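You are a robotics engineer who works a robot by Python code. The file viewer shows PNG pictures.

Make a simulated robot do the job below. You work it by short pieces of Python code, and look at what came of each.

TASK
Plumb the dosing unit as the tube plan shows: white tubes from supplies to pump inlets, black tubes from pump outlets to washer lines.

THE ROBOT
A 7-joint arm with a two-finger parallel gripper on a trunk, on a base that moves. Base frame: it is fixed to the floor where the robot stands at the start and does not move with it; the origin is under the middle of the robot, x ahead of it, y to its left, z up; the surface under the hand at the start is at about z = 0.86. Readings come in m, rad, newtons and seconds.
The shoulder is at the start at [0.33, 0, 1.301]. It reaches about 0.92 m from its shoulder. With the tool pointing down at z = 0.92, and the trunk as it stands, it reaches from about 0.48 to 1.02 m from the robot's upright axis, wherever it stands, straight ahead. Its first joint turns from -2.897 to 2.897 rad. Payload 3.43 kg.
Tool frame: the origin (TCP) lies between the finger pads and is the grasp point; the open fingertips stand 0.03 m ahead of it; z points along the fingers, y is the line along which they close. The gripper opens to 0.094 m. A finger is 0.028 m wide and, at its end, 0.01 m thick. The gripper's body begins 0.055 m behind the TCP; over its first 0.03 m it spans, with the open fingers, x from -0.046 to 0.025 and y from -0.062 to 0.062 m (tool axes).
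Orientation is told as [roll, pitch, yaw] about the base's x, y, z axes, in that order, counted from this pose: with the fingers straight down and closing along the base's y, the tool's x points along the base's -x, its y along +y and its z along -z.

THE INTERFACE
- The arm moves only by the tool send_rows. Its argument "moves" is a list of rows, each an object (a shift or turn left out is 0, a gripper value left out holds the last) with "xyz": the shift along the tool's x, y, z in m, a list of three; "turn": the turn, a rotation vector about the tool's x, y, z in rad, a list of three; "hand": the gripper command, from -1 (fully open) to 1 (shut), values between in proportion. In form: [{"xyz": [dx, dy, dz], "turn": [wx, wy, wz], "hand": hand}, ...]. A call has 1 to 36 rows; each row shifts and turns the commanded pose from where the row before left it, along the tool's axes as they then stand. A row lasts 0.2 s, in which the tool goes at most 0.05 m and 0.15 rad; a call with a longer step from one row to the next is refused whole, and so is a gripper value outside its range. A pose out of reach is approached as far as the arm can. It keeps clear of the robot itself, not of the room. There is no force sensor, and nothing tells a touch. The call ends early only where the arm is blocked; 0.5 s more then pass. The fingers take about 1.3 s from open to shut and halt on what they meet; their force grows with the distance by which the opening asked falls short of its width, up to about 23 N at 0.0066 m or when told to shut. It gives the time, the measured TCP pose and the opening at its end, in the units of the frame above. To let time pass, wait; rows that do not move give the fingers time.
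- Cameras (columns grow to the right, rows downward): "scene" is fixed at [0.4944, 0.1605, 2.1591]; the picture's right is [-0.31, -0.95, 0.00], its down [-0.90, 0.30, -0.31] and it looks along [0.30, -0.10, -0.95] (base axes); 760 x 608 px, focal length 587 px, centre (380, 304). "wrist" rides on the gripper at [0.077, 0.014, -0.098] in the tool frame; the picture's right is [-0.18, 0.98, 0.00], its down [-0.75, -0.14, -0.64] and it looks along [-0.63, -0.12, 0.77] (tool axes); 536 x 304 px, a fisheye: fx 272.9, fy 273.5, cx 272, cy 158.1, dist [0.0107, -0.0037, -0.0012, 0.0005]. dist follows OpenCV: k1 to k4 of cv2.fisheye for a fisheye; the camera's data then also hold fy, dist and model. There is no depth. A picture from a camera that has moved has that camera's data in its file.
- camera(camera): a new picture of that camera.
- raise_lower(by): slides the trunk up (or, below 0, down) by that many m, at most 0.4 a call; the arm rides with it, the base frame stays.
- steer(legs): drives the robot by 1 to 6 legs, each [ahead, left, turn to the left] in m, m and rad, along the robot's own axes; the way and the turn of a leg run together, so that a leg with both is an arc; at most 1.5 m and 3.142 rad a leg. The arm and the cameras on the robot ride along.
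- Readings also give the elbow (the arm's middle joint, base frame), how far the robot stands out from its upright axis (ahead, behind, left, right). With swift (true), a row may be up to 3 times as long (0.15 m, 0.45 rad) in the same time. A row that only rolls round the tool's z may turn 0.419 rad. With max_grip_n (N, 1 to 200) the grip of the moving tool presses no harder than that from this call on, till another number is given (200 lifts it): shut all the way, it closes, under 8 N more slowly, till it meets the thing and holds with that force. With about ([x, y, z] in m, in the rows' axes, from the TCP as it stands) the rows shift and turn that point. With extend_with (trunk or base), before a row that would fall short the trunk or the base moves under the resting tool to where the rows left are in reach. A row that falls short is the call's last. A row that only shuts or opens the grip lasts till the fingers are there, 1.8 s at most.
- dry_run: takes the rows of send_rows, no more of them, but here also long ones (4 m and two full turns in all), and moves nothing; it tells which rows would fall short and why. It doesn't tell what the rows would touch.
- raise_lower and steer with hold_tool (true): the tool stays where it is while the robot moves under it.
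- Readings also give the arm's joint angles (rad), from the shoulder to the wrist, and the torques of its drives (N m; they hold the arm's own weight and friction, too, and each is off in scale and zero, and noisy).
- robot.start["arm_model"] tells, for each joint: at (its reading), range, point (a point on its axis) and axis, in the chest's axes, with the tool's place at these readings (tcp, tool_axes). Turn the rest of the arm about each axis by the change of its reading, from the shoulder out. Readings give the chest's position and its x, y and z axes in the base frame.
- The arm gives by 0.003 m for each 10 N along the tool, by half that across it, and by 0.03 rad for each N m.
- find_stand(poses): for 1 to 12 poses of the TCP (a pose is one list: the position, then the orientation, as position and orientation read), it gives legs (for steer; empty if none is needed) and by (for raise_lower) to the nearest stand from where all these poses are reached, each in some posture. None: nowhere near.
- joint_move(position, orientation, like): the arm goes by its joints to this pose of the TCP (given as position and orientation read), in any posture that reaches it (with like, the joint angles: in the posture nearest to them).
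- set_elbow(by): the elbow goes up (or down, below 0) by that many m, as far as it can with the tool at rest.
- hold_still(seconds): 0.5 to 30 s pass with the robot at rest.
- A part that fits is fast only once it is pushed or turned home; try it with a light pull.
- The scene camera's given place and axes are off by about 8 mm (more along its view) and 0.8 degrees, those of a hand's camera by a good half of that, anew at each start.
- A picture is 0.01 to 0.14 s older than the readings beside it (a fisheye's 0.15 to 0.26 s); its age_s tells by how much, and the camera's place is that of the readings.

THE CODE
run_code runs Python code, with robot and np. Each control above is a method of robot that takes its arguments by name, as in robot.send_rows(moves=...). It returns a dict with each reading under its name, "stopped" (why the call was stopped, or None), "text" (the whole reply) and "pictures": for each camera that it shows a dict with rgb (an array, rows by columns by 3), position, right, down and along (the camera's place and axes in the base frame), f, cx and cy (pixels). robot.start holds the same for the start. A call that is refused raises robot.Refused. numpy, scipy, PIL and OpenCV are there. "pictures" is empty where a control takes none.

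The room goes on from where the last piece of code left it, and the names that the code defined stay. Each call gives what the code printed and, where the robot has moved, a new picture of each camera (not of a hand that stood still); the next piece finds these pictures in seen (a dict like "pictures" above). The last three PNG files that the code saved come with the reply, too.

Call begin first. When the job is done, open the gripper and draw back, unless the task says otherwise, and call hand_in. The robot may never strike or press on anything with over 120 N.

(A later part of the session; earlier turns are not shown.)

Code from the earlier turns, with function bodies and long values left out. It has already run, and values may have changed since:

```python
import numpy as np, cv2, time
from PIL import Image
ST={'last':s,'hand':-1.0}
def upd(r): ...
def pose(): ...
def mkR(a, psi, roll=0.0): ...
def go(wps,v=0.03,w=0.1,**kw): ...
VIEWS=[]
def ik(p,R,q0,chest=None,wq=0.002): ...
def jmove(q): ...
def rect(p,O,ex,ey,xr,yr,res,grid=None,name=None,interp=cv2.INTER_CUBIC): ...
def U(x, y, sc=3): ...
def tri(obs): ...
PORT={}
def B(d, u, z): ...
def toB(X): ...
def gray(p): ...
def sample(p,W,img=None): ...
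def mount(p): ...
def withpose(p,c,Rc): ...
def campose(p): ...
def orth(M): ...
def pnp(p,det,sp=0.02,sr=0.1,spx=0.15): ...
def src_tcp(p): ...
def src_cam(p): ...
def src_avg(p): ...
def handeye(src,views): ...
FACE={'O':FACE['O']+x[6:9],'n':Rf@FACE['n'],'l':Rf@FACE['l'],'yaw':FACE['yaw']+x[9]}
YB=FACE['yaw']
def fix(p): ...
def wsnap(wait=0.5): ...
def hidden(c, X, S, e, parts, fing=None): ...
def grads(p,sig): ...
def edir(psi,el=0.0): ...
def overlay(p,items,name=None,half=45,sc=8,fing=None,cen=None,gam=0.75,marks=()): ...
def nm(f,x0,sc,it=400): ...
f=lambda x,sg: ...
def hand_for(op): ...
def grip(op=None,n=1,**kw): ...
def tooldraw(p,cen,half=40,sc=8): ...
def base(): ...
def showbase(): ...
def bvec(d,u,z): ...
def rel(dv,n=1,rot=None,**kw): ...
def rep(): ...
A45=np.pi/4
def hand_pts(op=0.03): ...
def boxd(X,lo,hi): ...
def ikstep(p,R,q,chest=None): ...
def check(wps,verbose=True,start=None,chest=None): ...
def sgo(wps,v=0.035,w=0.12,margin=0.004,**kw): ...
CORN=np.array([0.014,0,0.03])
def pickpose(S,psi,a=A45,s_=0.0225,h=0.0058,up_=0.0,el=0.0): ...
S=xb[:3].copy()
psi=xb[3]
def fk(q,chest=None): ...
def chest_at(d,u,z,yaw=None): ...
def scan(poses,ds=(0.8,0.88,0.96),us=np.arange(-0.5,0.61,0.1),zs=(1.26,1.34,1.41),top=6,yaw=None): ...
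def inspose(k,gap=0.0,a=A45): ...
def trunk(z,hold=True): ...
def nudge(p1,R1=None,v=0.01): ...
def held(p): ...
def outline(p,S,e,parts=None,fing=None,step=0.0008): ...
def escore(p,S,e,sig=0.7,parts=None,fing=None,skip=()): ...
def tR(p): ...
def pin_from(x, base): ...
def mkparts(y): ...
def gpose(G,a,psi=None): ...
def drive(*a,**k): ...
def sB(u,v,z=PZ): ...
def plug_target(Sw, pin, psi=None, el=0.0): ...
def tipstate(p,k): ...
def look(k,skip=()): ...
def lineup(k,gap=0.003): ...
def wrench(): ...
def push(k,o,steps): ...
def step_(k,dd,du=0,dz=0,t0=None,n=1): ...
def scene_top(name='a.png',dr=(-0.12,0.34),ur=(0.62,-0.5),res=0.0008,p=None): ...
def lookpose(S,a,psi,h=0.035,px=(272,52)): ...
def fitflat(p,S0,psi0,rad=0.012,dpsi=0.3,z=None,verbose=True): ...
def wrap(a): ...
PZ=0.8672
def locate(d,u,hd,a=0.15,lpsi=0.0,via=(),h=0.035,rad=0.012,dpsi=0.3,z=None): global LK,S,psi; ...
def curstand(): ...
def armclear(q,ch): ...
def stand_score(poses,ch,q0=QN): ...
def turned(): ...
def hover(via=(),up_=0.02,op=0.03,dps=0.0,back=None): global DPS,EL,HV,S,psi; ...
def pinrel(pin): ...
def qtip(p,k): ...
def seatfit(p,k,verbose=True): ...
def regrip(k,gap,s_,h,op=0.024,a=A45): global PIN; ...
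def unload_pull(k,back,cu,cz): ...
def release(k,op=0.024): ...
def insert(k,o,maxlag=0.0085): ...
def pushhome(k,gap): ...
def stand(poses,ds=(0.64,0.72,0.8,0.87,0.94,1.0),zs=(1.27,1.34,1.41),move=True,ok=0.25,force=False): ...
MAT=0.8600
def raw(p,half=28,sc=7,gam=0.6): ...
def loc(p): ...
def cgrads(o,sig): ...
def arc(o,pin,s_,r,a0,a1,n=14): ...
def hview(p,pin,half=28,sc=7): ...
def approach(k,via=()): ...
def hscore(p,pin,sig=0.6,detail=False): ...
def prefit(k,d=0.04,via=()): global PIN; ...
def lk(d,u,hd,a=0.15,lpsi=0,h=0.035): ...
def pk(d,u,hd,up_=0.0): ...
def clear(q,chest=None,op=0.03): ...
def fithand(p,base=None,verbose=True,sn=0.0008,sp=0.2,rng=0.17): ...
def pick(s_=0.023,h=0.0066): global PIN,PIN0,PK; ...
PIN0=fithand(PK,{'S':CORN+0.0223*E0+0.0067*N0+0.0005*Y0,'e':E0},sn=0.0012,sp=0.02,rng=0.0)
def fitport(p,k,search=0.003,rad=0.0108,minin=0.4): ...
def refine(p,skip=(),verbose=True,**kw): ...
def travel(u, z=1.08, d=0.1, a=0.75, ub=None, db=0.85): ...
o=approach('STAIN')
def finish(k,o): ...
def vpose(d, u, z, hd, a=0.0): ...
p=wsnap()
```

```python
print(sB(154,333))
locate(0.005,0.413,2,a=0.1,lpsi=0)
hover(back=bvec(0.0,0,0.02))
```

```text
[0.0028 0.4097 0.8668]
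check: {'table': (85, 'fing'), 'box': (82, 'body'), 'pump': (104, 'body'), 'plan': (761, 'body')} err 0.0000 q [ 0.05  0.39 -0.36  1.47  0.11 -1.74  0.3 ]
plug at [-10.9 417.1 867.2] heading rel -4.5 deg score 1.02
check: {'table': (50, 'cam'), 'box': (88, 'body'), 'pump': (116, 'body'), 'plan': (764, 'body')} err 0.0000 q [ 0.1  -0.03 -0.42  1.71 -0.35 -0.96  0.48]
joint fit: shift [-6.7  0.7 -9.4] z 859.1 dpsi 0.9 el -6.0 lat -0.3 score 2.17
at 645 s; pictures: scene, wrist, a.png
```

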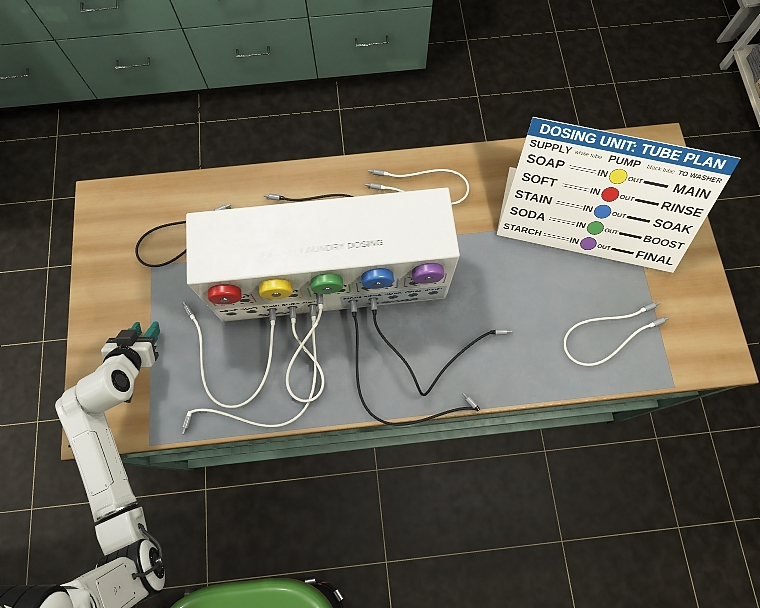

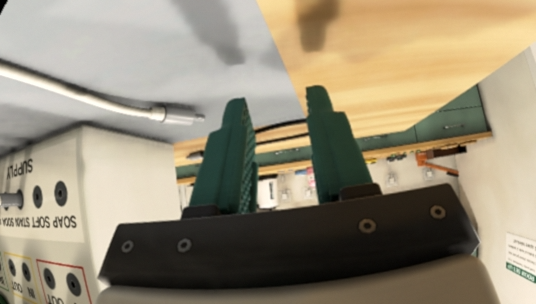

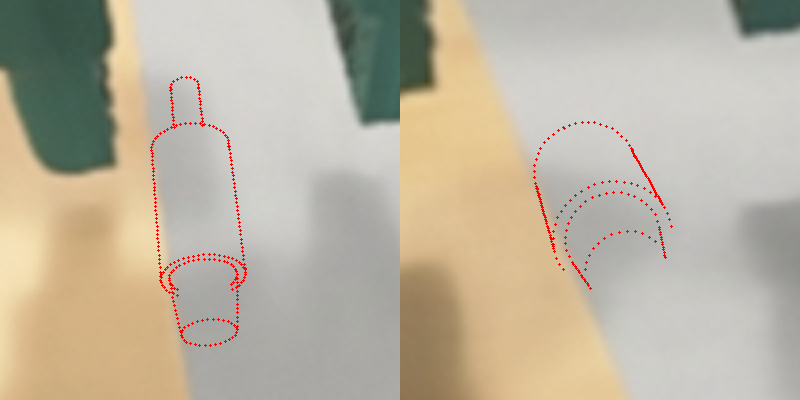

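```python
def locate(d,u,hd,a=0.15,lpsi=0.0,via=(),h=0.035,rad=0.012,dpsi=0.3,z=None):
    global LK,S,psi
    S0=B(d,u,z or PZ);ps=YB+np.radians(hd)
    sgo(list(via)+[lookpose(S0-0.012*edir(ps),a,YB+np.radians(lpsi),h,px=(272,58))])
    LK=refine(wsnap(),verbose=False)
    S,psi=fitflat(LK,S0,ps,rad,dpsi)
    overlay(LK,[(S,edir(psi))],half=55,sc=5,name='a.png')
    if escore(LK,S,edir(psi),0.6)<2.2: raise RuntimeError('plug not found')
def sg(tip,boot):
    T,Bt=sB(*tip),sB(*boot);v=T-Bt;hd=np.degrees(np.arctan2(v[1],-v[0]));c=Bt+v*0.72;print('guess',c[:2].round(3),round(hd));return c[0],c[1],hd
g=sg((184,301),(194,321))
locate(*g,a=0.2,lpsi=0,via=[gpose(B(0.02,0.40,0.93),0.6)])
for dp in (0,-10,-20):
    DPS=np.radians(dp);EL=0;check([pickpose(*turned(),up_=0.03),pickpose(*turned())])
```

```text
guess [-0.052  0.335] 23
check: {'table': (85, 'fing'), 'box': (4, 'body'), 'pump': (35, 'body'), 'plan': (673, 'body')} err 0.0001 q [ 0.17  0.47 -0.33  1.34  0.12 -1.58  0.14]
plug at [-46.6 340.3 867.2] heading rel 27.7 deg score 3.70
check: {'table': (30, 'cam'), 'box': (-10, 'body'), 'pump': (18, 'wrist'), 'plan': (655, 'body')} err 0.0000 q [ 0.36  0.14 -0.26  1.61  0.49 -1.09 -0.66]
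check: {'table': (30, 'cam'), 'box': (-4, 'body'), 'pump': (27, 'body'), 'plan': (672, 'body')} err 0.0000 q [ 0.31  0.09 -0.27  1.63  0.32 -0.99 -0.42]
check: {'table': (30, 'cam'), 'box': (1, 'body'), 'pump': (32, 'body'), 'plan': (675, 'body')} err 0.0000 q [ 0.26  0.07 -0.29  1.63  0.12 -0.91 -0.14]
at 648 s; pictures: scene, wrist, a.png
```

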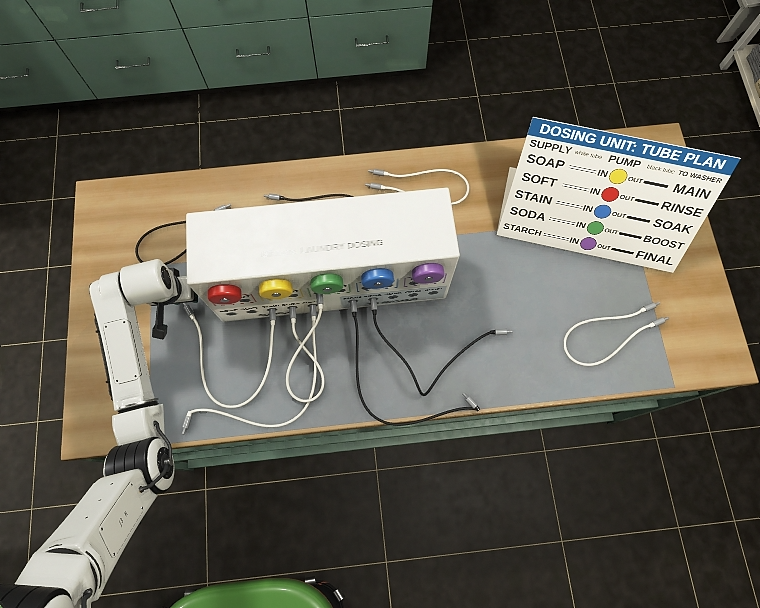

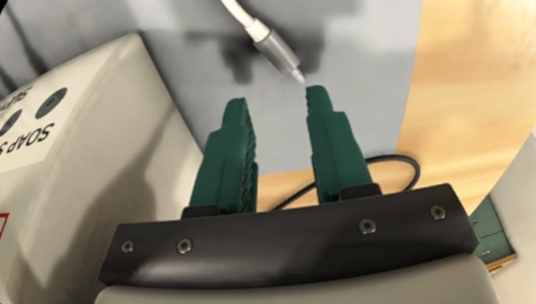

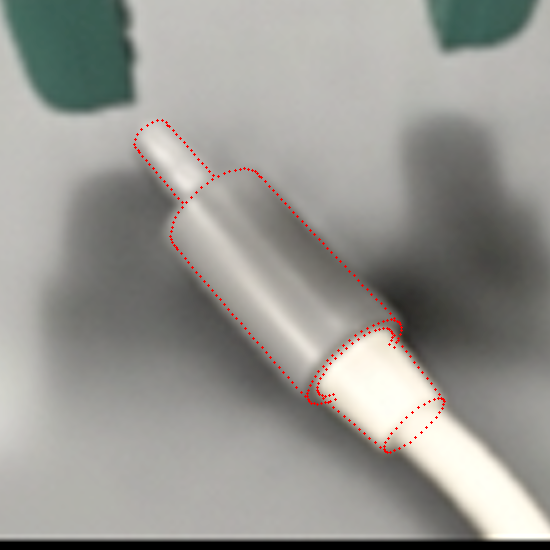

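```python
def hand_pts(op=0.03):
    L=[]
    for sg_ in (1,-1):
        for x in (-0.014,0.014): L+=[([x,sg_*(op/2+0.01),0.03],0,'fing'),([x,sg_*(op/2+0.018),0.0],0,'fing2')]
    for y in np.linspace(-0.062,0.062,9):
        for x in (-0.025,0,0.025):
            for z in (-0.055,-0.08,-0.108): L.append(([x,y,z],0,'body'))
    for y in (-0.022,0,0.022):
        for z in (-0.06,-0.097): L.append(([-0.046,y,z],0,'motor'))
    L+=[([0.084,0.012,-0.11],0.02,'cam'),([0,0,-0.135],0.04,'flange'),([0,0,-0.17],0.042,'wrist'),([0,0,-0.205],0.052,'wrist')]
    return np.array([l[0] for l in L]),np.array([l[1] for l in L]),[l[2] for l in L]
_HP=hand_pts();hand_pts=lambda op=0.03:_HP
def cpose(d,u,z,hd,a=A45):
    R=mkR(a,YB+np.radians(hd));return B(d,u,z)-R@CORN,R
print(sB(197,331,0.863),sB(199,340,0.863))
sgo([cpose(0.0,0.37,0.91,0,0.4),cpose(0.03,0.33,0.90,12,0.6),cpose(0.025,0.311,0.88,14,0.6)])
p=wsnap();rect(p,B(0,0,0.863),FACE['l'],-FACE['n'],(0.38,0.24),(-0.07,0.08),0.0004,grid=0.02,name='a.png');
```

```text
[0.0083 0.3133 0.863 ] [0.0302 0.3092 0.863 ]
check: {'table': (70, 'fing'), 'box': (18, 'body'), 'pump': (39, 'body'), 'plan': (671, 'body')} err 0.0000 q [ 0.3   0.05 -0.24  1.8   0.19 -1.27 -0.31]
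at 650 s; pictures: scene, wrist, a.png
```

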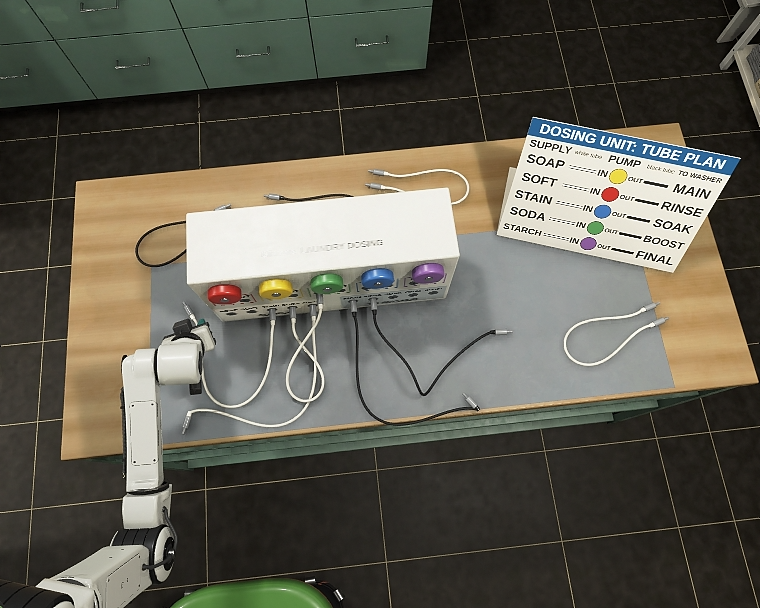

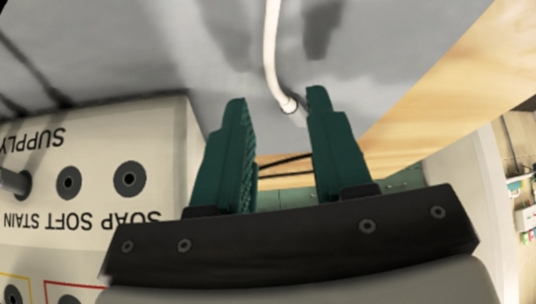

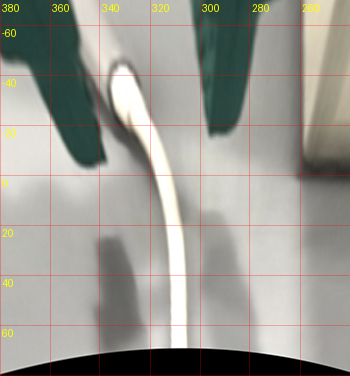

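```python
sgo([cpose(0.025,0.309,0.8608,8,0.6)],v=0.01);grip(0.002,n=2);print('opening',ST['last']['opening'])
sgo([cpose(0.035,0.315,0.864,8,0.6),cpose(0.085,0.335,0.864,10,0.6),cpose(0.085,0.335,0.8612,10,0.6)],v=0.01,w=0.06)
grip(0.014);grip(0.035);sgo([cpose(0.085,0.335,0.91,10,0.6)],v=0.012);upd(robot.hold_still(seconds=2))
```

```text
check: {'table': (50, 'fing'), 'box': (20, 'fing2'), 'pump': (58, 'body'), 'plan': (672, 'body')} err 0.0000 q [ 0.27  0.03 -0.24  1.74  0.12 -1.18 -0.19]
opening 0.0049
check: {'table': (51, 'fing'), 'box': (32, 'fing2'), 'pump': (63, 'body'), 'plan': (680, 'body')} err 0.0000 q [ 0.26 -0.13 -0.25  1.92  0.09 -1.2  -0.21]
check: {'table': (75, 'fing'), 'box': (78, 'fing'), 'pump': (83, 'body'), 'plan': (714, 'body')} err 0.0000 q [ 0.25 -0.11 -0.25  2.04  0.08 -1.35 -0.19]
at 661 s; pictures: scene, wrist
```

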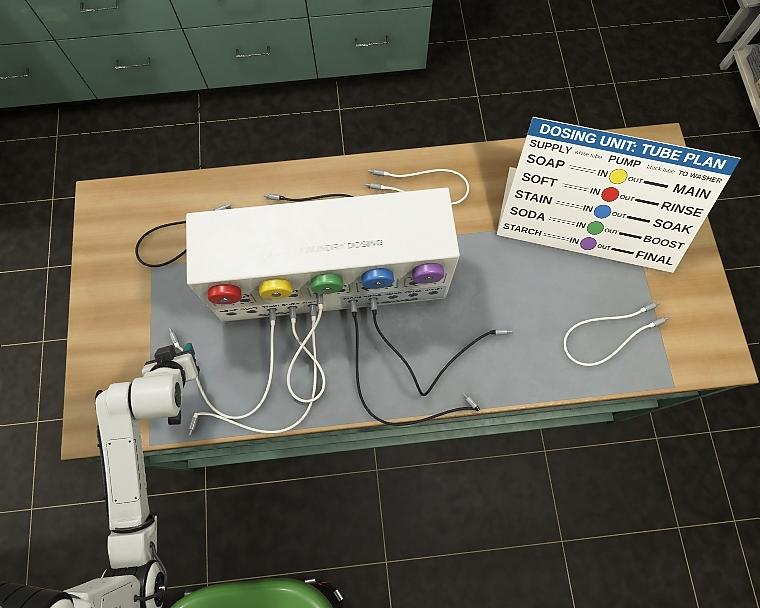

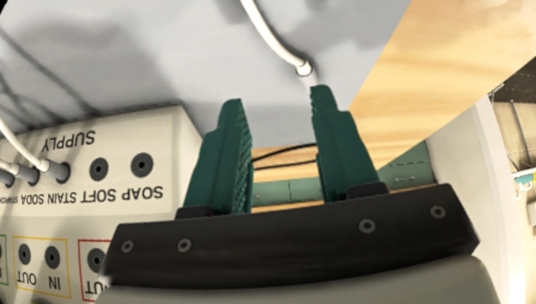

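```python
g=sg((170,328),(178,348))
locate(*g,a=0.2,lpsi=0)
hover(back=bvec(0.0,0,0.015))
pick()
p,R=pose()
sgo([(p+bvec(0.005,0,0.02),R),gpose(B(0.09,0.32,0.99),A45,YB+0.3),gpose(B(0.11,0.2,1.07),A45,YB+0.1)],v=0.02,w=0.08)
stand([gpose(B(0.10,0.05,1.08),A45),gpose(B(0.08,-0.078,1.03),A45),inspose('bI')])
```

```text
guess [0.009 0.368] 20
check: {'table': (85, 'fing'), 'box': (36, 'body'), 'pump': (59, 'body'), 'plan': (714, 'body')} err 0.0000 q [ 0.14  0.29 -0.33  1.6   0.06 -1.68  0.19]
plug at [ 15.5 372.6 867.2] heading rel 21.5 deg score 3.30
check: {'table': (50, 'cam'), 'box': (39, 'body'), 'pump': (61, 'body'), 'plan': (719, 'body')} err 0.0000 q [ 0.27 -0.08 -0.25  1.88  0.31 -1.09 -0.46]
joint fit: shift [0.2 0.  0.6] z 867.8 dpsi -0.1 el 0.2 lat 0.3 score 7.55
corner err mm: along 0.2 side -0.1 up -0.4
opening 0.0128 | shoulder ahead of corner 22.8, axis above corner 7.0 mm, pitch -0.0
in hand: dy 0.15 dn -0.02 mm dpitch -0.0 dyaw 0.7 deg, scores [ 2.1  6.3 -8.1  3.6] | shoulder ahead of corner 22.8, axis above corner 6.9 mm, pitch -0.0
check: {'table': (49, 'cam'), 'box': (58, 'body'), 'pump': (49, 'fing'), 'plan': (608, 'body')} err 0.0000 q [ 0.44  0.03 -0.01  2.38  0.38 -1.68 -0.36]
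stand ok 0.27 0.085
at 674 s; pictures: scene, wrist, a.png
```

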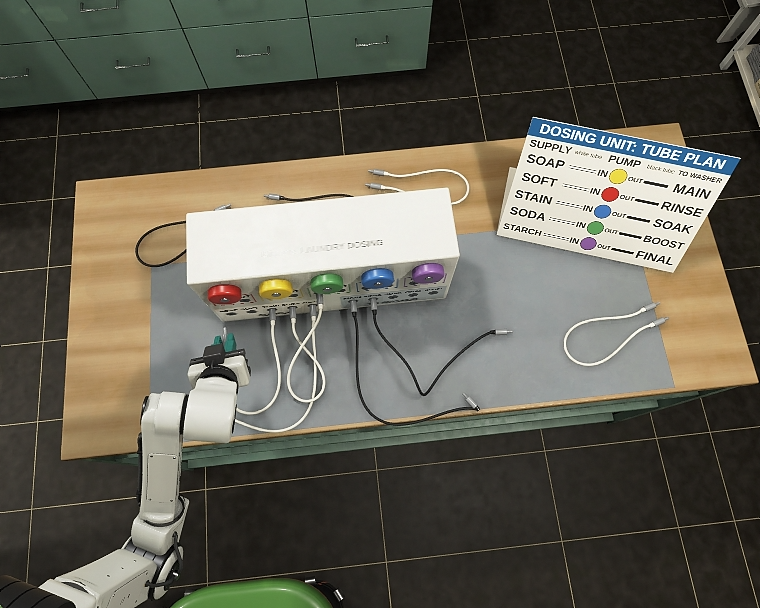

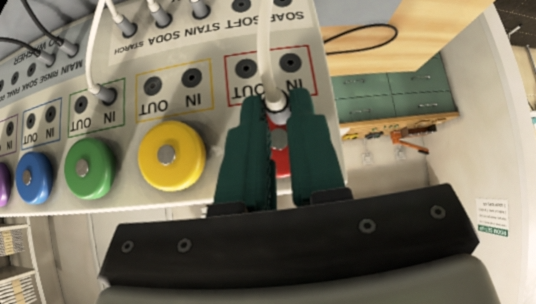

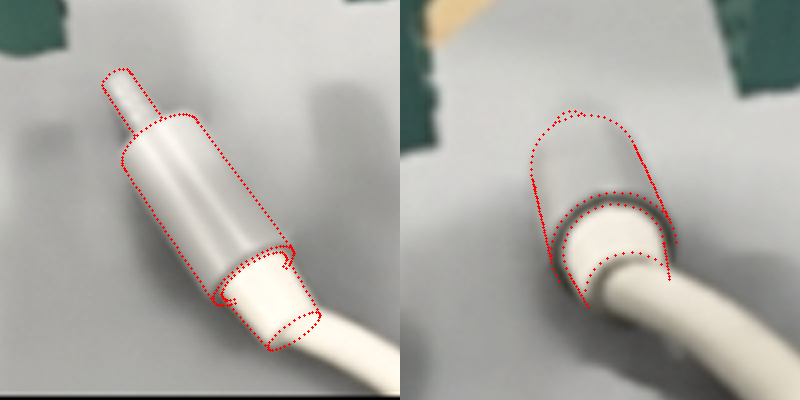

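```python
drive(0.85,0.1)
sgo([gpose(B(0.09,0.05,1.08),A45),gpose(B(0.085,-0.078,1.04),A45)],v=0.02,w=0.08)
o=approach('bI')
```

```text
base [ 0.0893  0.4161 -0.21  ] in B [0.8536 0.101 ] rel yaw -0.010 chest [0.5222 0.0956 1.409 ] out [0.758, 0.45, 0.318, 0.314] None
check: {'table': (200, 'fore'), 'box': (65, 'fing'), 'pump': (39, 'fing'), 'plan': (368, 'fing')} err 0.0000 q [ 0.47  0.   -0.12  2.27  0.25 -1.52 -0.27]
check: {'table': (137, 'cam'), 'box': (42, 'fing'), 'pump': (34, 'fing'), 'plan': (355, 'fing')} err 0.0000 q [ 0.43 -0.03 -0.11  2.08  0.23 -1.3  -0.3 ]
in hand: dy -0.08 dn 0.09 mm dpitch 0.6 dyaw -0.3 deg, scores [ 3.4  5.5 -7.7  2.9] | shoulder ahead of corner 22.9, axis above corner 7.0 mm, pitch 0.6
check: {'table': (161, 'cam'), 'box': (26, 'fing'), 'pump': (24, 'fing2'), 'plan': (347, 'fing')} err 0.0000 q [ 0.42  0.04 -0.11  2.08  0.22 -1.37 -0.27]
  bI tip gap 9.7 du 0.52 dz 0.11 mm; axis yaw -0.0 pitch 0.0 deg; finger gap 26.6
  bI tip gap 3.3 du -0.17 dz -0.50 mm; axis yaw -0.0 pitch 0.0 deg; finger gap 20.2
  bI tip gap 2.9 du 0.84 dz 0.19 mm; axis yaw -0.0 pitch 0.0 deg; finger gap 19.8
  bI tip gap 2.9 du -0.23 dz -0.19 mm; axis yaw -0.0 pitch 0.0 deg; finger gap 19.8
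  ports used 11 corr [-0.3 -0.2  0.8 -0.2  0.6  0. ]
at 691 s; pictures: scene, wrist, b.png
```

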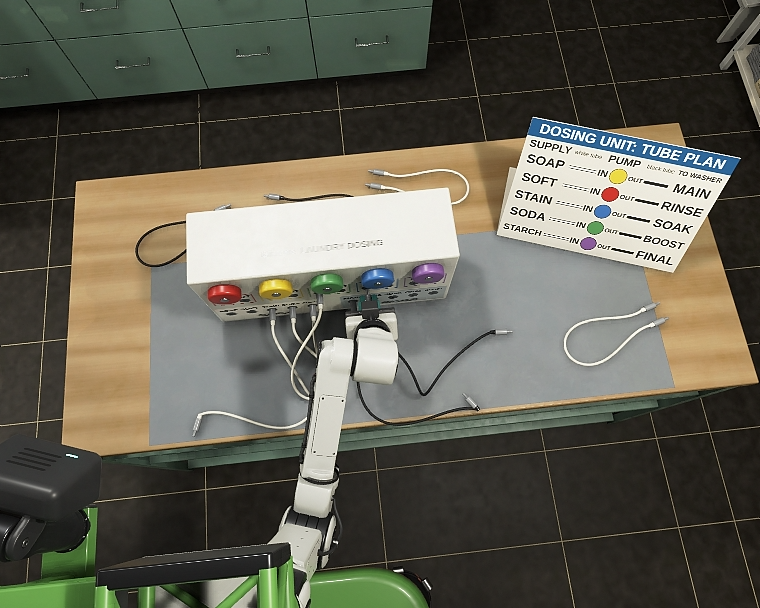

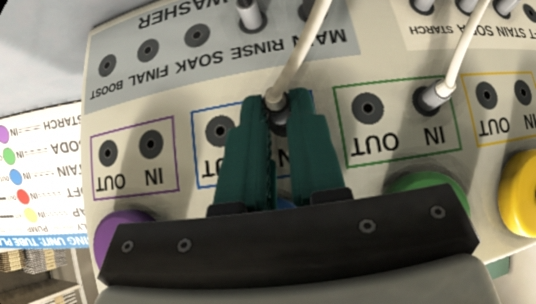

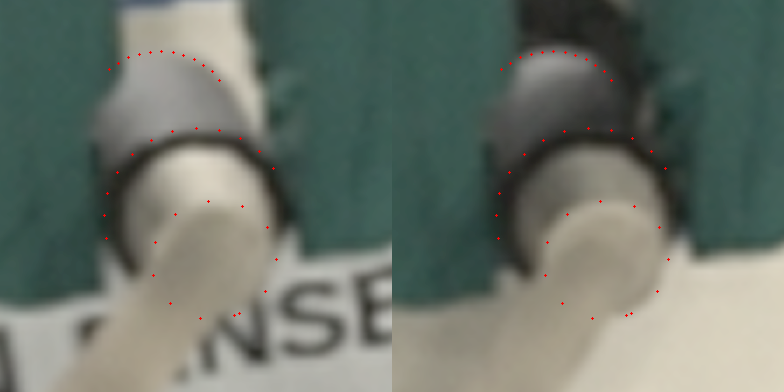

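```python
ok=finish('bI',o);print(ok)
if ok:
    WHITE=False
    g=sg((464,394),(477,408))
    sgo([gpose(B(0.10,-0.15,1.07),0.7),gpose(B(0.14,-0.3,1.03),0.5)])
    scene_top('b.png')
    stand([lk(*g,0.2,0),pk(*g,0.03),pk(*g)])
    locate(*g,a=0.2,lpsi=0)
```

```text
bI cmd/real: 2.5/2.8(0N) 5.0/3.9(5N) 7.5/6.4(5N) 10.0/7.7(7N) 11.5/8.1(10N) 13.0/8.9(13N) 14.5/9.3(15N) 16.0/9.8(17N) 17.5/12.3(15N) 19.0/13.6(15N) 20.5/14.3(18N) 22.0/14.5(20N) | du 0.1 dz -0.4 finger gap 2.1 bottomed
unloaded depth 14.5, pulled depth 14.5, pull 7 N
bI shoulder -0.7 mm from the face, yaw 0.3 pitch 0.2 score 3.71
True
guess [ 0.232 -0.276] 35
check: {'table': (181, 'elbow'), 'box': (55, 'fing'), 'pump': (29, 'fing'), 'plan': (278, 'fing')} err 0.0000 q [ 0.77  0.42  0.06  1.81  0.36 -1.86 -0.68]
stand -> d 0.79 u -0.20 z 1.41 margin 0.31 clear 0.154
base [ 0.0934  0.1115 -0.208 ] in B [ 0.7889 -0.1967] rel yaw -0.008 chest [ 0.46   -0.201   1.4093] out [0.674, 0.45, 0.337, 0.328] None
check: {'table': (85, 'fing'), 'box': (129, 'fing'), 'pump': (111, 'fing'), 'plan': (293, 'fing')} err 0.0000 q [ 0.39 -0.44 -0.2   2.34 -0.04 -1.71 -0.23]
plug at [ 232.6 -273.4  867.2] heading rel 34.4 deg score 3.25
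at 721 s; pictures: scene, wrist, b.png, a.png
```

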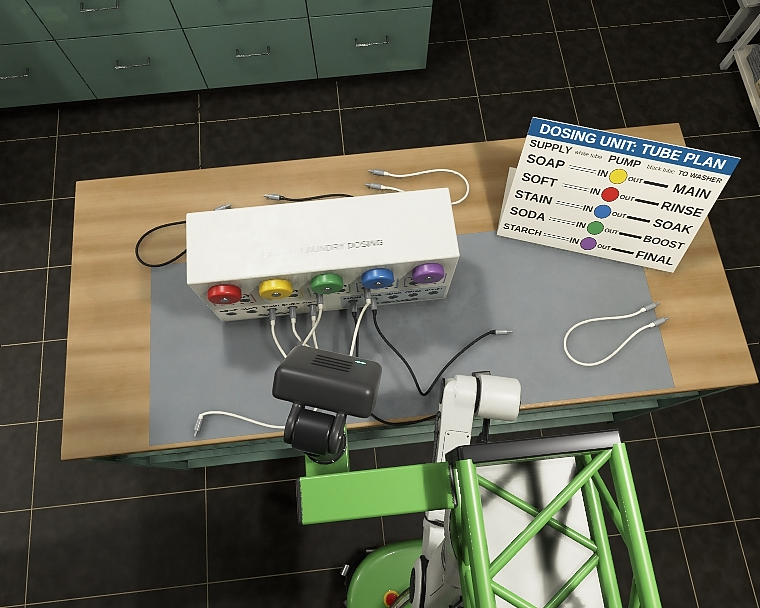

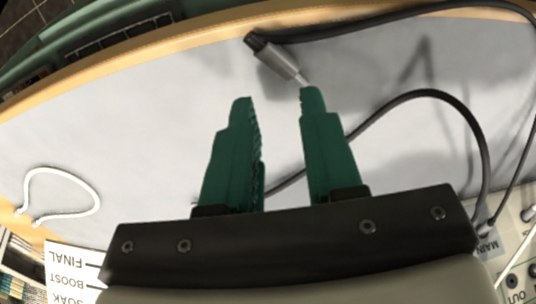

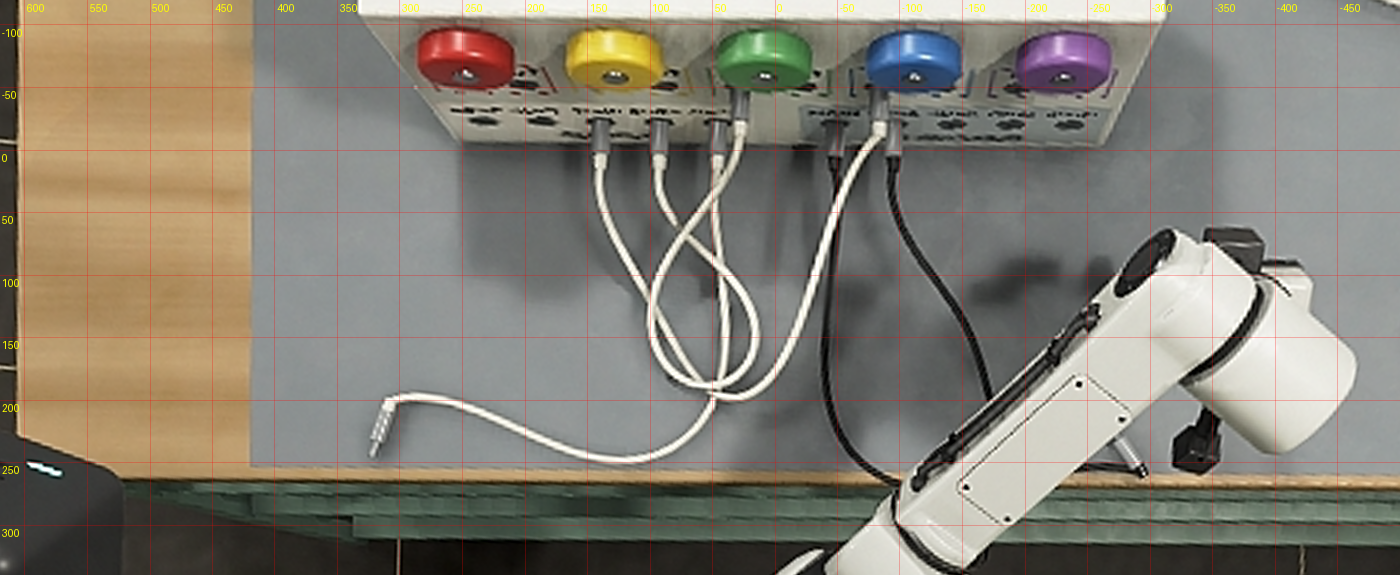

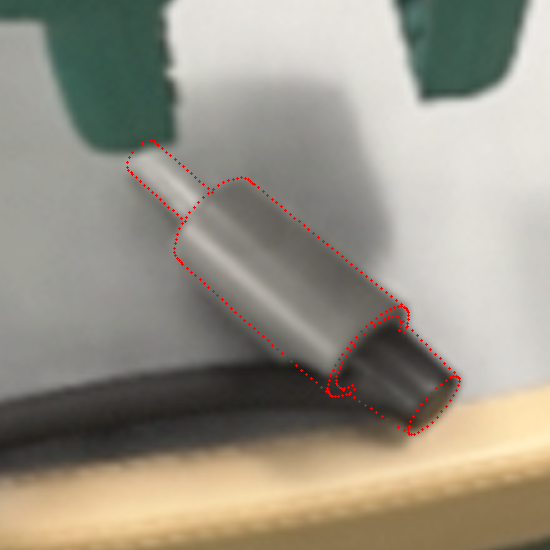

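```python
def coarse(S_,ps,s_,d1,u1,hd1,a=0.35,op=0.022,lift=0.004,via=()):
    # take the plug with the finger corner s_ behind the shoulder, set it down with the shoulder at (d1,u1), heading hd1
    def P_(Sw,p_,z): 
        R=mkR(a,p_);C=np.array(Sw)-s_*edir(p_);C[2]=z;return C-R@CORN,R
    z0=max(MAT+0.001,S_[2]-0.0065)
    grip(op);sgo([P_(S_,ps,z0+0.025),P_(S_,ps,z0)],v=0.012);grip(None,n=2);print('opening',ST['last']['opening'])
    if ST['last']['opening']<0.004: raise RuntimeError('missed')
    p1=YB+np.radians(hd1);S1=B(d1,u1,PZ)
    sgo([P_(S_,ps,z0+lift)]+[P_(B(d,u,PZ),YB+np.radians(h),z) for d,u,z,h in via]+[P_(S1,p1,MAT+0.001+lift),P_(S1,p1,MAT+0.001)],v=0.012,w=0.07)
    grip(0.018);grip(0.028);sgo([P_(S1,p1,MAT+0.045)],v=0.012);upd(robot.hold_still(seconds=1.5))
drive(0.85,-0.25)
coarse(S,psi,0.010,0.205,-0.315,-45)
locate(0.205,-0.315,-45,a=0.2,lpsi=0,rad=0.015,dpsi=0.4)
```

```text
base [ 0.0222  0.0692 -0.206 ] in B [ 0.8502 -0.2523] rel yaw -0.006 chest [ 0.5217 -0.2536  1.4097] out [0.65, 0.45, 0.338, 0.347] None
check: {'table': (51, 'fing'), 'box': (204, 'motor'), 'pump': (188, 'motor'), 'plan': (355, 'body')} err 0.0000 q [ 0.26 -0.38 -0.18  2.2   0.16 -1.56 -0.68]
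opening 0.0128
check: {'table': (51, 'fing'), 'box': (163, 'body'), 'pump': (155, 'body'), 'plan': (339, 'fing')} err 0.0000 q [ 0.51 -0.31 -0.54  2.03 -0.4  -1.5   0.75]
check: {'table': (72, 'fing'), 'box': (163, 'body'), 'pump': (147, 'body'), 'plan': (339, 'fing')} err 0.0000 q [ 0.51 -0.29 -0.57  2.15 -0.41 -1.64  0.72]
check: {'table': (84, 'fing'), 'box': (164, 'body'), 'pump': (148, 'body'), 'plan': (326, 'motor')} err 0.0000 q [ 0.45 -0.22 -0.41  2.16 -0.08 -1.76 -0.08]
plug at [ 205.6 -315.1  867.2] heading rel -46.9 deg score 2.81
at 740 s; pictures: scene, wrist, a.png
```

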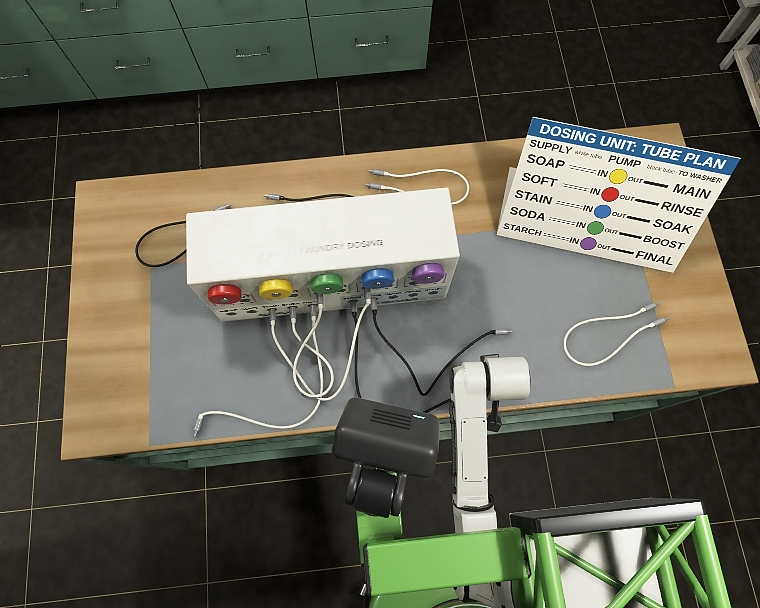

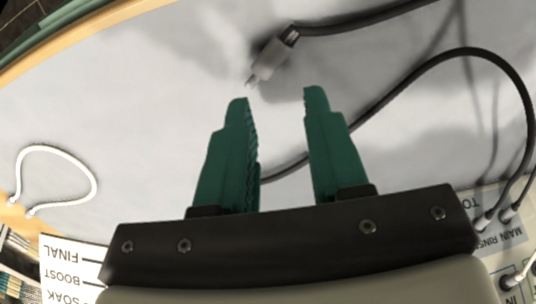

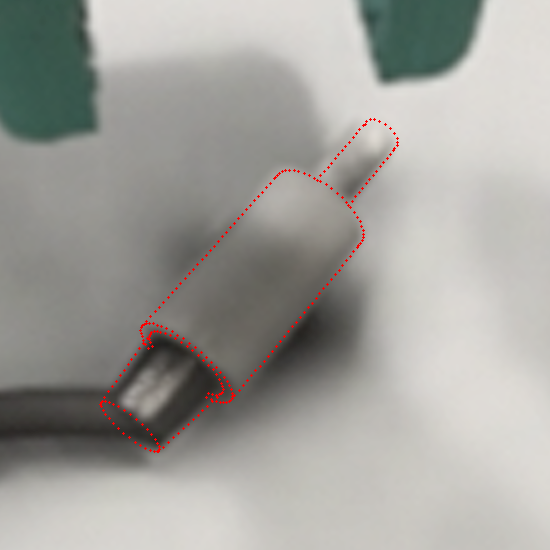

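```python
stand([pk(0.2056,-0.315,-47,0.03),pk(0.2056,-0.315,-47)])
hover(back=bvec(0.0,0,0.015))
pick()
p,R=pose()
sgo([(p+bvec(0.0,0,0.02),R),gpose(B(0.18,-0.27,0.98),A45,YB-0.4),gpose(B(0.13,-0.2,1.05),A45)],v=0.02,w=0.08)
p=wsnap();PIN=fithand(p,PIN0);Image.fromarray(np.hstack([hview(PK,PIN0),hview(p,PIN)])).save('b.png')
```

```text
stand ok 0.59 0.069
check: {'table': (65, 'cam'), 'box': (174, 'motor'), 'pump': (161, 'motor'), 'plan': (333, 'motor')} err 0.0000 q [ 0.53 -0.55 -0.6   1.97 -0.96 -1.02  1.05]
joint fit: shift [0.1 0.2 0.6] z 867.7 dpsi 0.5 el 0.6 lat 0.1 score 5.33
corner err mm: along 0.6 side -0.1 up 0.0
opening 0.0125 | shoulder ahead of corner 22.4, axis above corner 6.6 mm, pitch -0.1
in hand: dy -0.03 dn 0.69 mm dpitch 0.0 dyaw 1.0 deg, scores [ 2.4  7.2 -0.5  4.8] | shoulder ahead of corner 22.4, axis above corner 7.3 mm, pitch -0.0
check: {'table': (66, 'cam'), 'box': (110, 'fing'), 'pump': (84, 'fing'), 'plan': (315, 'fing')} err 0.0000 q [ 0.3  -0.23 -0.68  2.41 -0.36 -1.45  0.2 ]
in hand: dy -0.05 dn 0.14 mm dpitch 0.2 dyaw -0.0 deg, scores [5.6 6.1 2.8 7.2] | shoulder ahead of corner 22.5, axis above corner 7.4 mm, pitch 0.2
at 750 s; pictures: scene, wrist, a.png, b.png
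```

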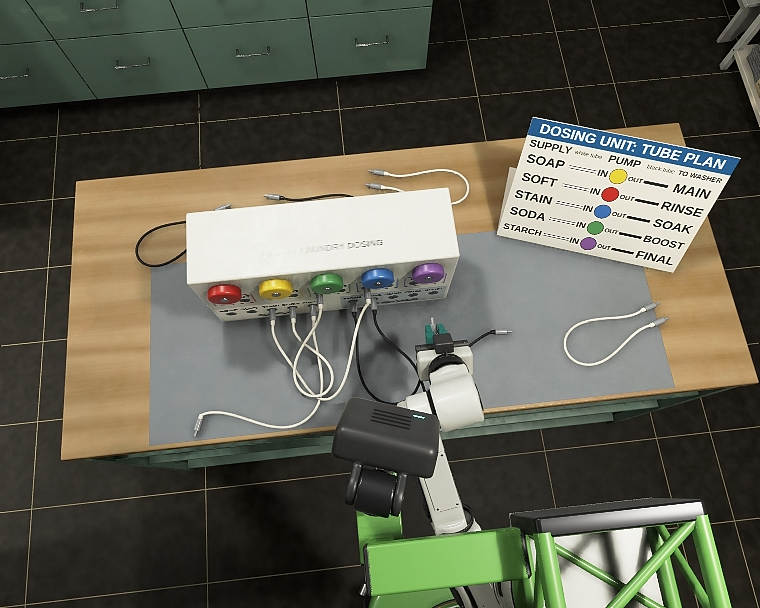

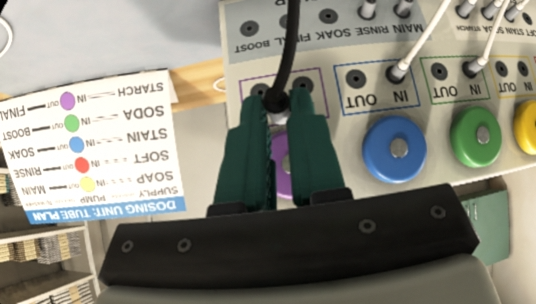

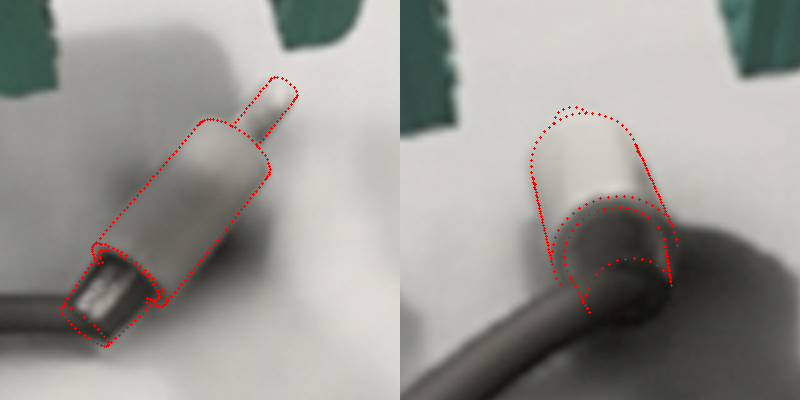

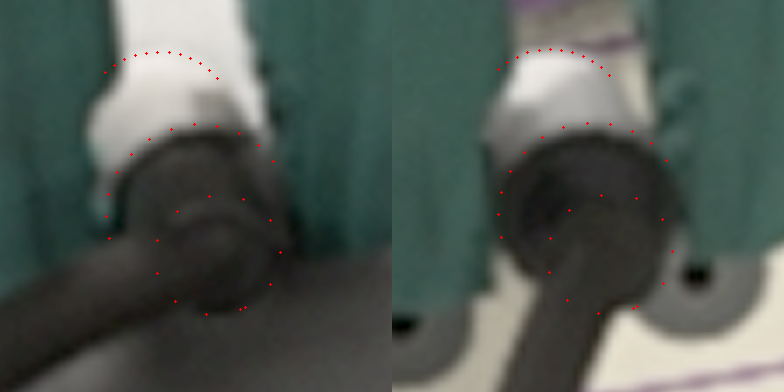

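```python
def prefit(k,d=0.04,via=()):
    global PIN
    u,z=PORT[k]
    tgt=B(d,u,0.970) if z<0.95 else B(0.035,round(u/0.1)*0.1-0.006,1.003)
    sgo(list(via)+[plug_target(tgt,PIN)],v=0.02,w=0.08)
    p=look(k);PIN=fithand(p,PIN0);return p
drive(0.85,-0.1)
sgo([gpose(B(0.10,-0.08,1.09),A45),gpose(B(0.09,0.09,1.08),A45)],v=0.015,w=0.08)
o=approach('yO')
```

```text
base [ 0.0494  0.2169 -0.208 ] in B [ 0.853  -0.1021] rel yaw -0.008 chest [ 0.5213 -0.1003  1.4096] out [0.741, 0.45, 0.347, 0.319] None
check: {'table': (193, 'elbow'), 'box': (70, 'fing'), 'pump': (44, 'fing'), 'plan': (324, 'fing')} err 0.0000 q [-0.01  0.12 -0.82  2.18 -0.47 -1.67  0.65]
check: {'table': (165, 'cam'), 'box': (37, 'fing'), 'pump': (21, 'fing'), 'plan': (496, 'body')} err 0.0000 q [-0.    0.07 -0.76  1.94 -0.48 -1.41  0.72]
in hand: dy -0.15 dn -0.41 mm dpitch -2.5 dyaw 0.1 deg, scores [3.5 2.5 2.7 6.3] | shoulder ahead of corner 22.1, axis above corner 6.9 mm, pitch -2.5
check: {'table': (153, 'cam'), 'box': (26, 'fing'), 'pump': (25, 'fing2'), 'plan': (479, 'body')} err 0.0000 q [ 0.02  0.04 -0.72  1.93 -0.51 -1.31  0.69]
  yO tip gap 10.7 du -0.80 dz -0.54 mm; axis yaw -0.3 pitch -0.2 deg; finger gap 27.9
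  yO tip gap 2.1 du 0.88 dz 0.40 mm; axis yaw -0.3 pitch -0.2 deg; finger gap 19.3
  yO tip gap 3.2 du -0.73 dz -0.91 mm; axis yaw -0.3 pitch -0.2 deg; finger gap 20.4
  yO tip gap 2.9 du 0.33 dz -0.24 mm; axis yaw -0.3 pitch -0.1 deg; finger gap 20.1
  ports used 11 corr [-0.4 -0.3 -0.4 -0.9  0.6 -0.3]
at 766 s; pictures: scene, wrist, b.png
```

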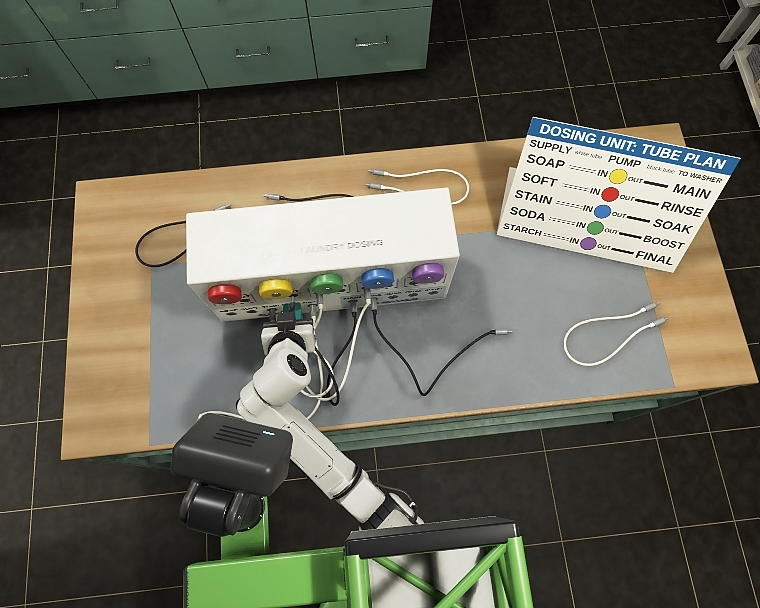

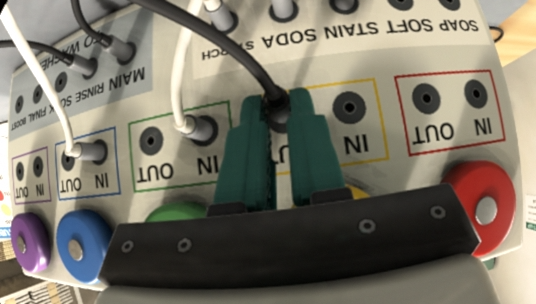

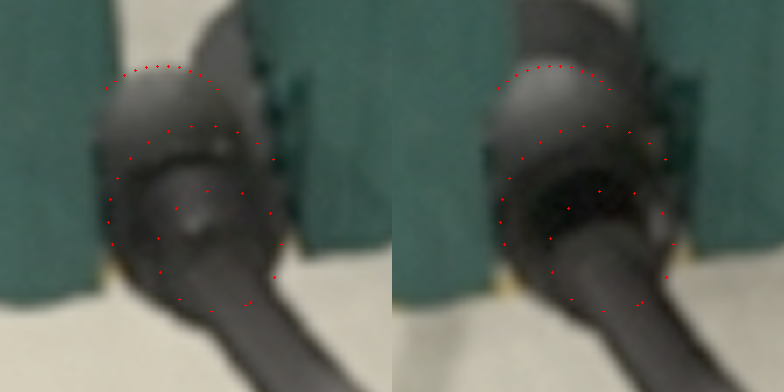

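```python
pe=VIEWS[-5];pold=[v for v in VIEWS[PK['id']+1:] if 'fy' in v][0]
rel(bvec(0.02,0,0),n=2)
sgo([plug_target(B(0.05,0.15,0.985),PIN)],v=0.015)
pn=look('yO')
Image.fromarray(np.hstack([raw(p,gam=0.55) for p in (pold,pe,pn)])).save('a.png');print(pn['open'],pold['open'])
for p in (pe,pn): fithand(p,PIN0,sn=0.002)
```

```text
check: {'table': (140, 'cam'), 'box': (45, 'fing'), 'pump': (39, 'fing'), 'plan': (509, 'body')} err 0.0000 q [-0.11  0.09 -0.82  1.82 -0.59 -1.37  0.91]
0.0125 0.0125
in hand: dy 0.44 dn -0.99 mm dpitch -0.6 dyaw -0.3 deg, scores [3.4 2.1 1.5 8.5] | shoulder ahead of corner 22.4, axis above corner 6.3 mm, pitch -0.6
in hand: dy 0.28 dn -0.92 mm dpitch 0.3 dyaw -0.5 deg, scores [5.5 4.4 4.  9.1] | shoulder ahead of corner 22.5, axis above corner 6.3 mm, pitch 0.2
at 769 s; pictures: scene, wrist, a.png
```

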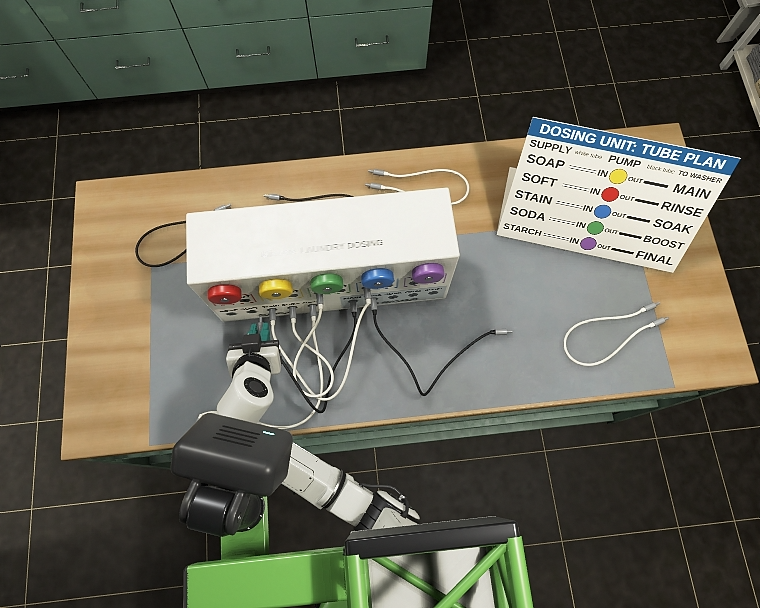

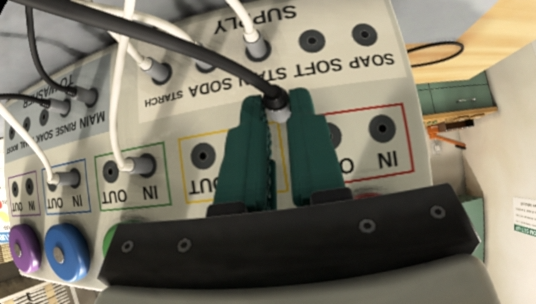

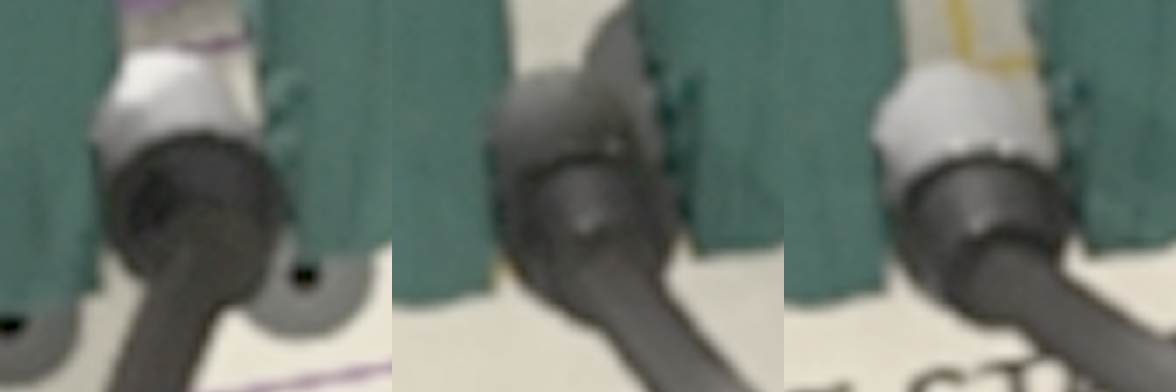

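```python
PIN=PIN0=fithand(pn,PIN0,sn=0.002)
sgo([plug_target(B(0.04,0.09,1.003),PIN)],v=0.015)
pf,o=lineup('yO')
Image.fromarray(hview(pf,PIN)).save('b.png')
print(finish('yO',o))
```

```text
in hand: dy 0.28 dn -0.92 mm dpitch 0.3 dyaw -0.5 deg, scores [5.5 4.4 4.  9.1] | shoulder ahead of corner 22.5, axis above corner 6.3 mm, pitch 0.2
check: {'table': (148, 'cam'), 'box': (42, 'fing'), 'pump': (31, 'fing'), 'plan': (494, 'body')} err 0.0000 q [-0.02  0.05 -0.73  1.97 -0.48 -1.41  0.69]
check: {'table': (161, 'cam'), 'box': (26, 'fing'), 'pump': (23, 'fing2'), 'plan': (476, 'body')} err 0.0000 q [-0.    0.06 -0.7   1.94 -0.45 -1.37  0.67]
  yO tip gap 10.5 du 0.64 dz 1.08 mm; axis yaw -0.2 pitch 0.1 deg; finger gap 27.1
  yO tip gap 2.4 du -0.05 dz 0.34 mm; axis yaw -0.2 pitch 0.1 deg; finger gap 19.0
  ports used 13 corr [-0.4  0.2  0.5  0.3  1.   1. ]
yO cmd/real: 2.5/1.7(1N) 5.0/3.2(5N) 7.5/5.4(6N) 10.0/7.0(8N) 11.5/7.6(11N) 13.0/8.2(13N) 14.5/8.9(16N) 16.0/9.2(18N) 17.5/10.2(18N) 19.0/11.1(21N) 20.5/14.6(16N) 22.0/15.3(16N) 23.5/16.0(21N) | du 0.5 dz 0.2 finger gap 0.3 finger near face
unloaded depth 16.0, pulled depth 15.9, pull 6 N
yO shoulder 0.2 mm from the face, yaw -0.2 pitch 0.5 score 4.13
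True
at 793 s; pictures: scene, wrist, b.png, a.png
```

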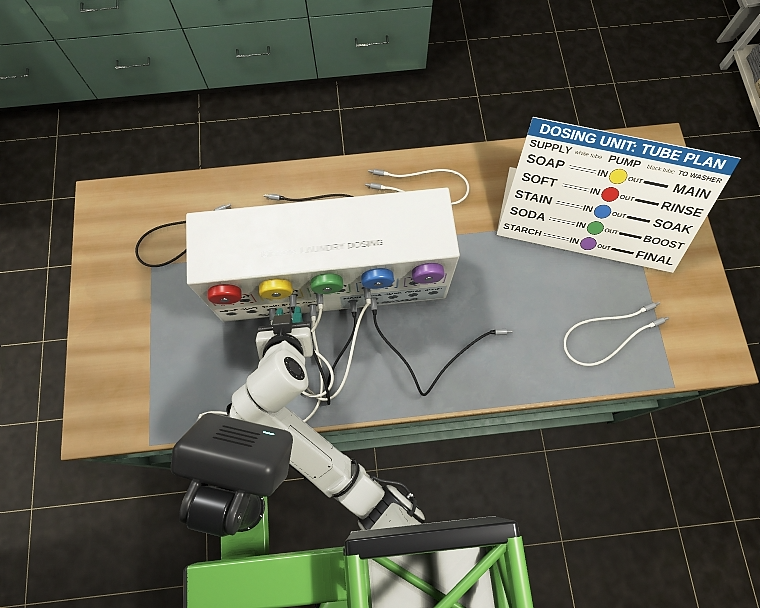

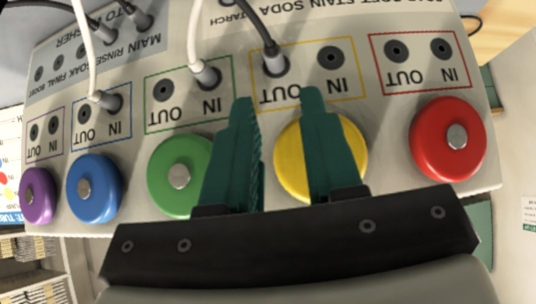

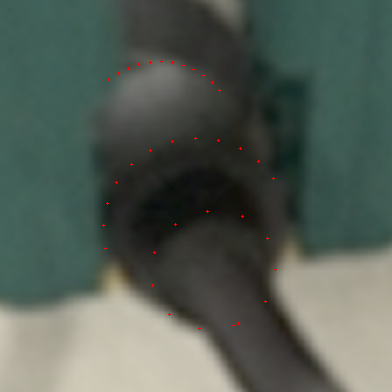

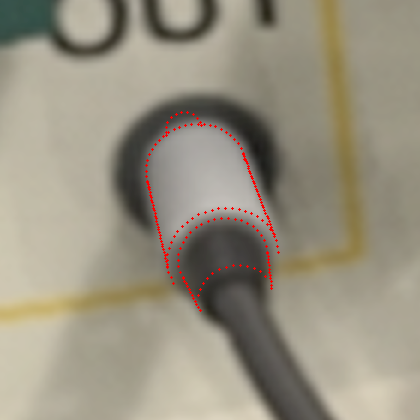

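```python
def finish(k,o):
    st=insert(k,o)
    if st=='on the face?': return False
    g=release(k)
    if g>-0.0001 or st not in('bottomed','finger near face'): g=pushhome(k,g)
    return g<0.0015
pushhome('yO',0.0002)
travel(-0.45,ub=-0.45,z=1.09)
WHITE=True
g=sg((667,319),(648,326));g2=sg((659,304),(641,310))
scene_top('b.png')
stand([lk(*g,0.2,-30),pk(*g,0.03),pk(*g)],ds=(0.64,0.72,0.79),force=True)
locate(*g,a=0.2,lpsi=-30,via=[gpose(B(0.13,-0.6,1.03),0.5,YB-0.3)])
```

```text
check: {'table': (155, 'cam'), 'box': (4, 'fing'), 'pump': (5, 'fing'), 'plan': (466, 'body')} err 0.0000 q [ 0.06  0.11 -0.76  1.88 -0.42 -1.34  0.68]
opening 0.0131 shoulder ahead of corner 24.1, axis above corner 12.1 mm, pitch -0.1
yO push home: 15.0/13.0(5N) 17.0/13.0(11N) 18.3/13.0(14N) 19.6/13.1(19N) 20.9/13.5(22N) 22.2/13.6(23N) | went 0.6 mm, finger gap 4.5
unloaded depth 13.5, pulled depth 13.5, pull 7 N
yO shoulder 1.2 mm from the face, yaw 0.1 pitch 0.6 score 4.14
check: {'table': (192, 'elbow'), 'box': (64, 'fing'), 'pump': (38, 'fing'), 'plan': (494, 'body')} err 0.0000 q [-0.03  0.12 -0.78  2.23 -0.45 -1.75  0.62]
base [-0.0182 -0.1235 -0.205 ] in B [ 0.8515 -0.4492] rel yaw -0.005 chest [ 0.5209 -0.4501  1.4109] out [0.771, 0.45, 0.319, 0.336] None
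check: {'table': (200, 'elbow'), 'box': (79, 'fing'), 'pump': (60, 'fing'), 'plan': (192, 'fing')} err 0.0000 q [ 0.27 -0.04 -0.5   2.45 -0.17 -1.67  0.14]
guess [ 0.11  -0.747] -77
guess [ 0.072 -0.739] -78
stand -> d 0.72 u -0.20 z 1.41 margin 0.51 clear 0.064
base [ 0.022 -0.072 -0.206] in B [ 0.8223 -0.3907] rel yaw -0.006 chest [ 0.4907 -0.3942  1.4102] out [0.741, 0.45, 0.348, 0.33] None
check: {'table': (85, 'fing'), 'box': (202, 'body'), 'pump': (212, 'body'), 'plan': (88, 'motor')} err 0.0000 q [ 0.66  0.31 -0.06  1.56  0.03 -1.67 -0.07]
plug at [ 106.  -745.1  867.2] heading rel -74.1 deg score 3.23
at 821 s; pictures: scene, wrist, b.png, a.png
```

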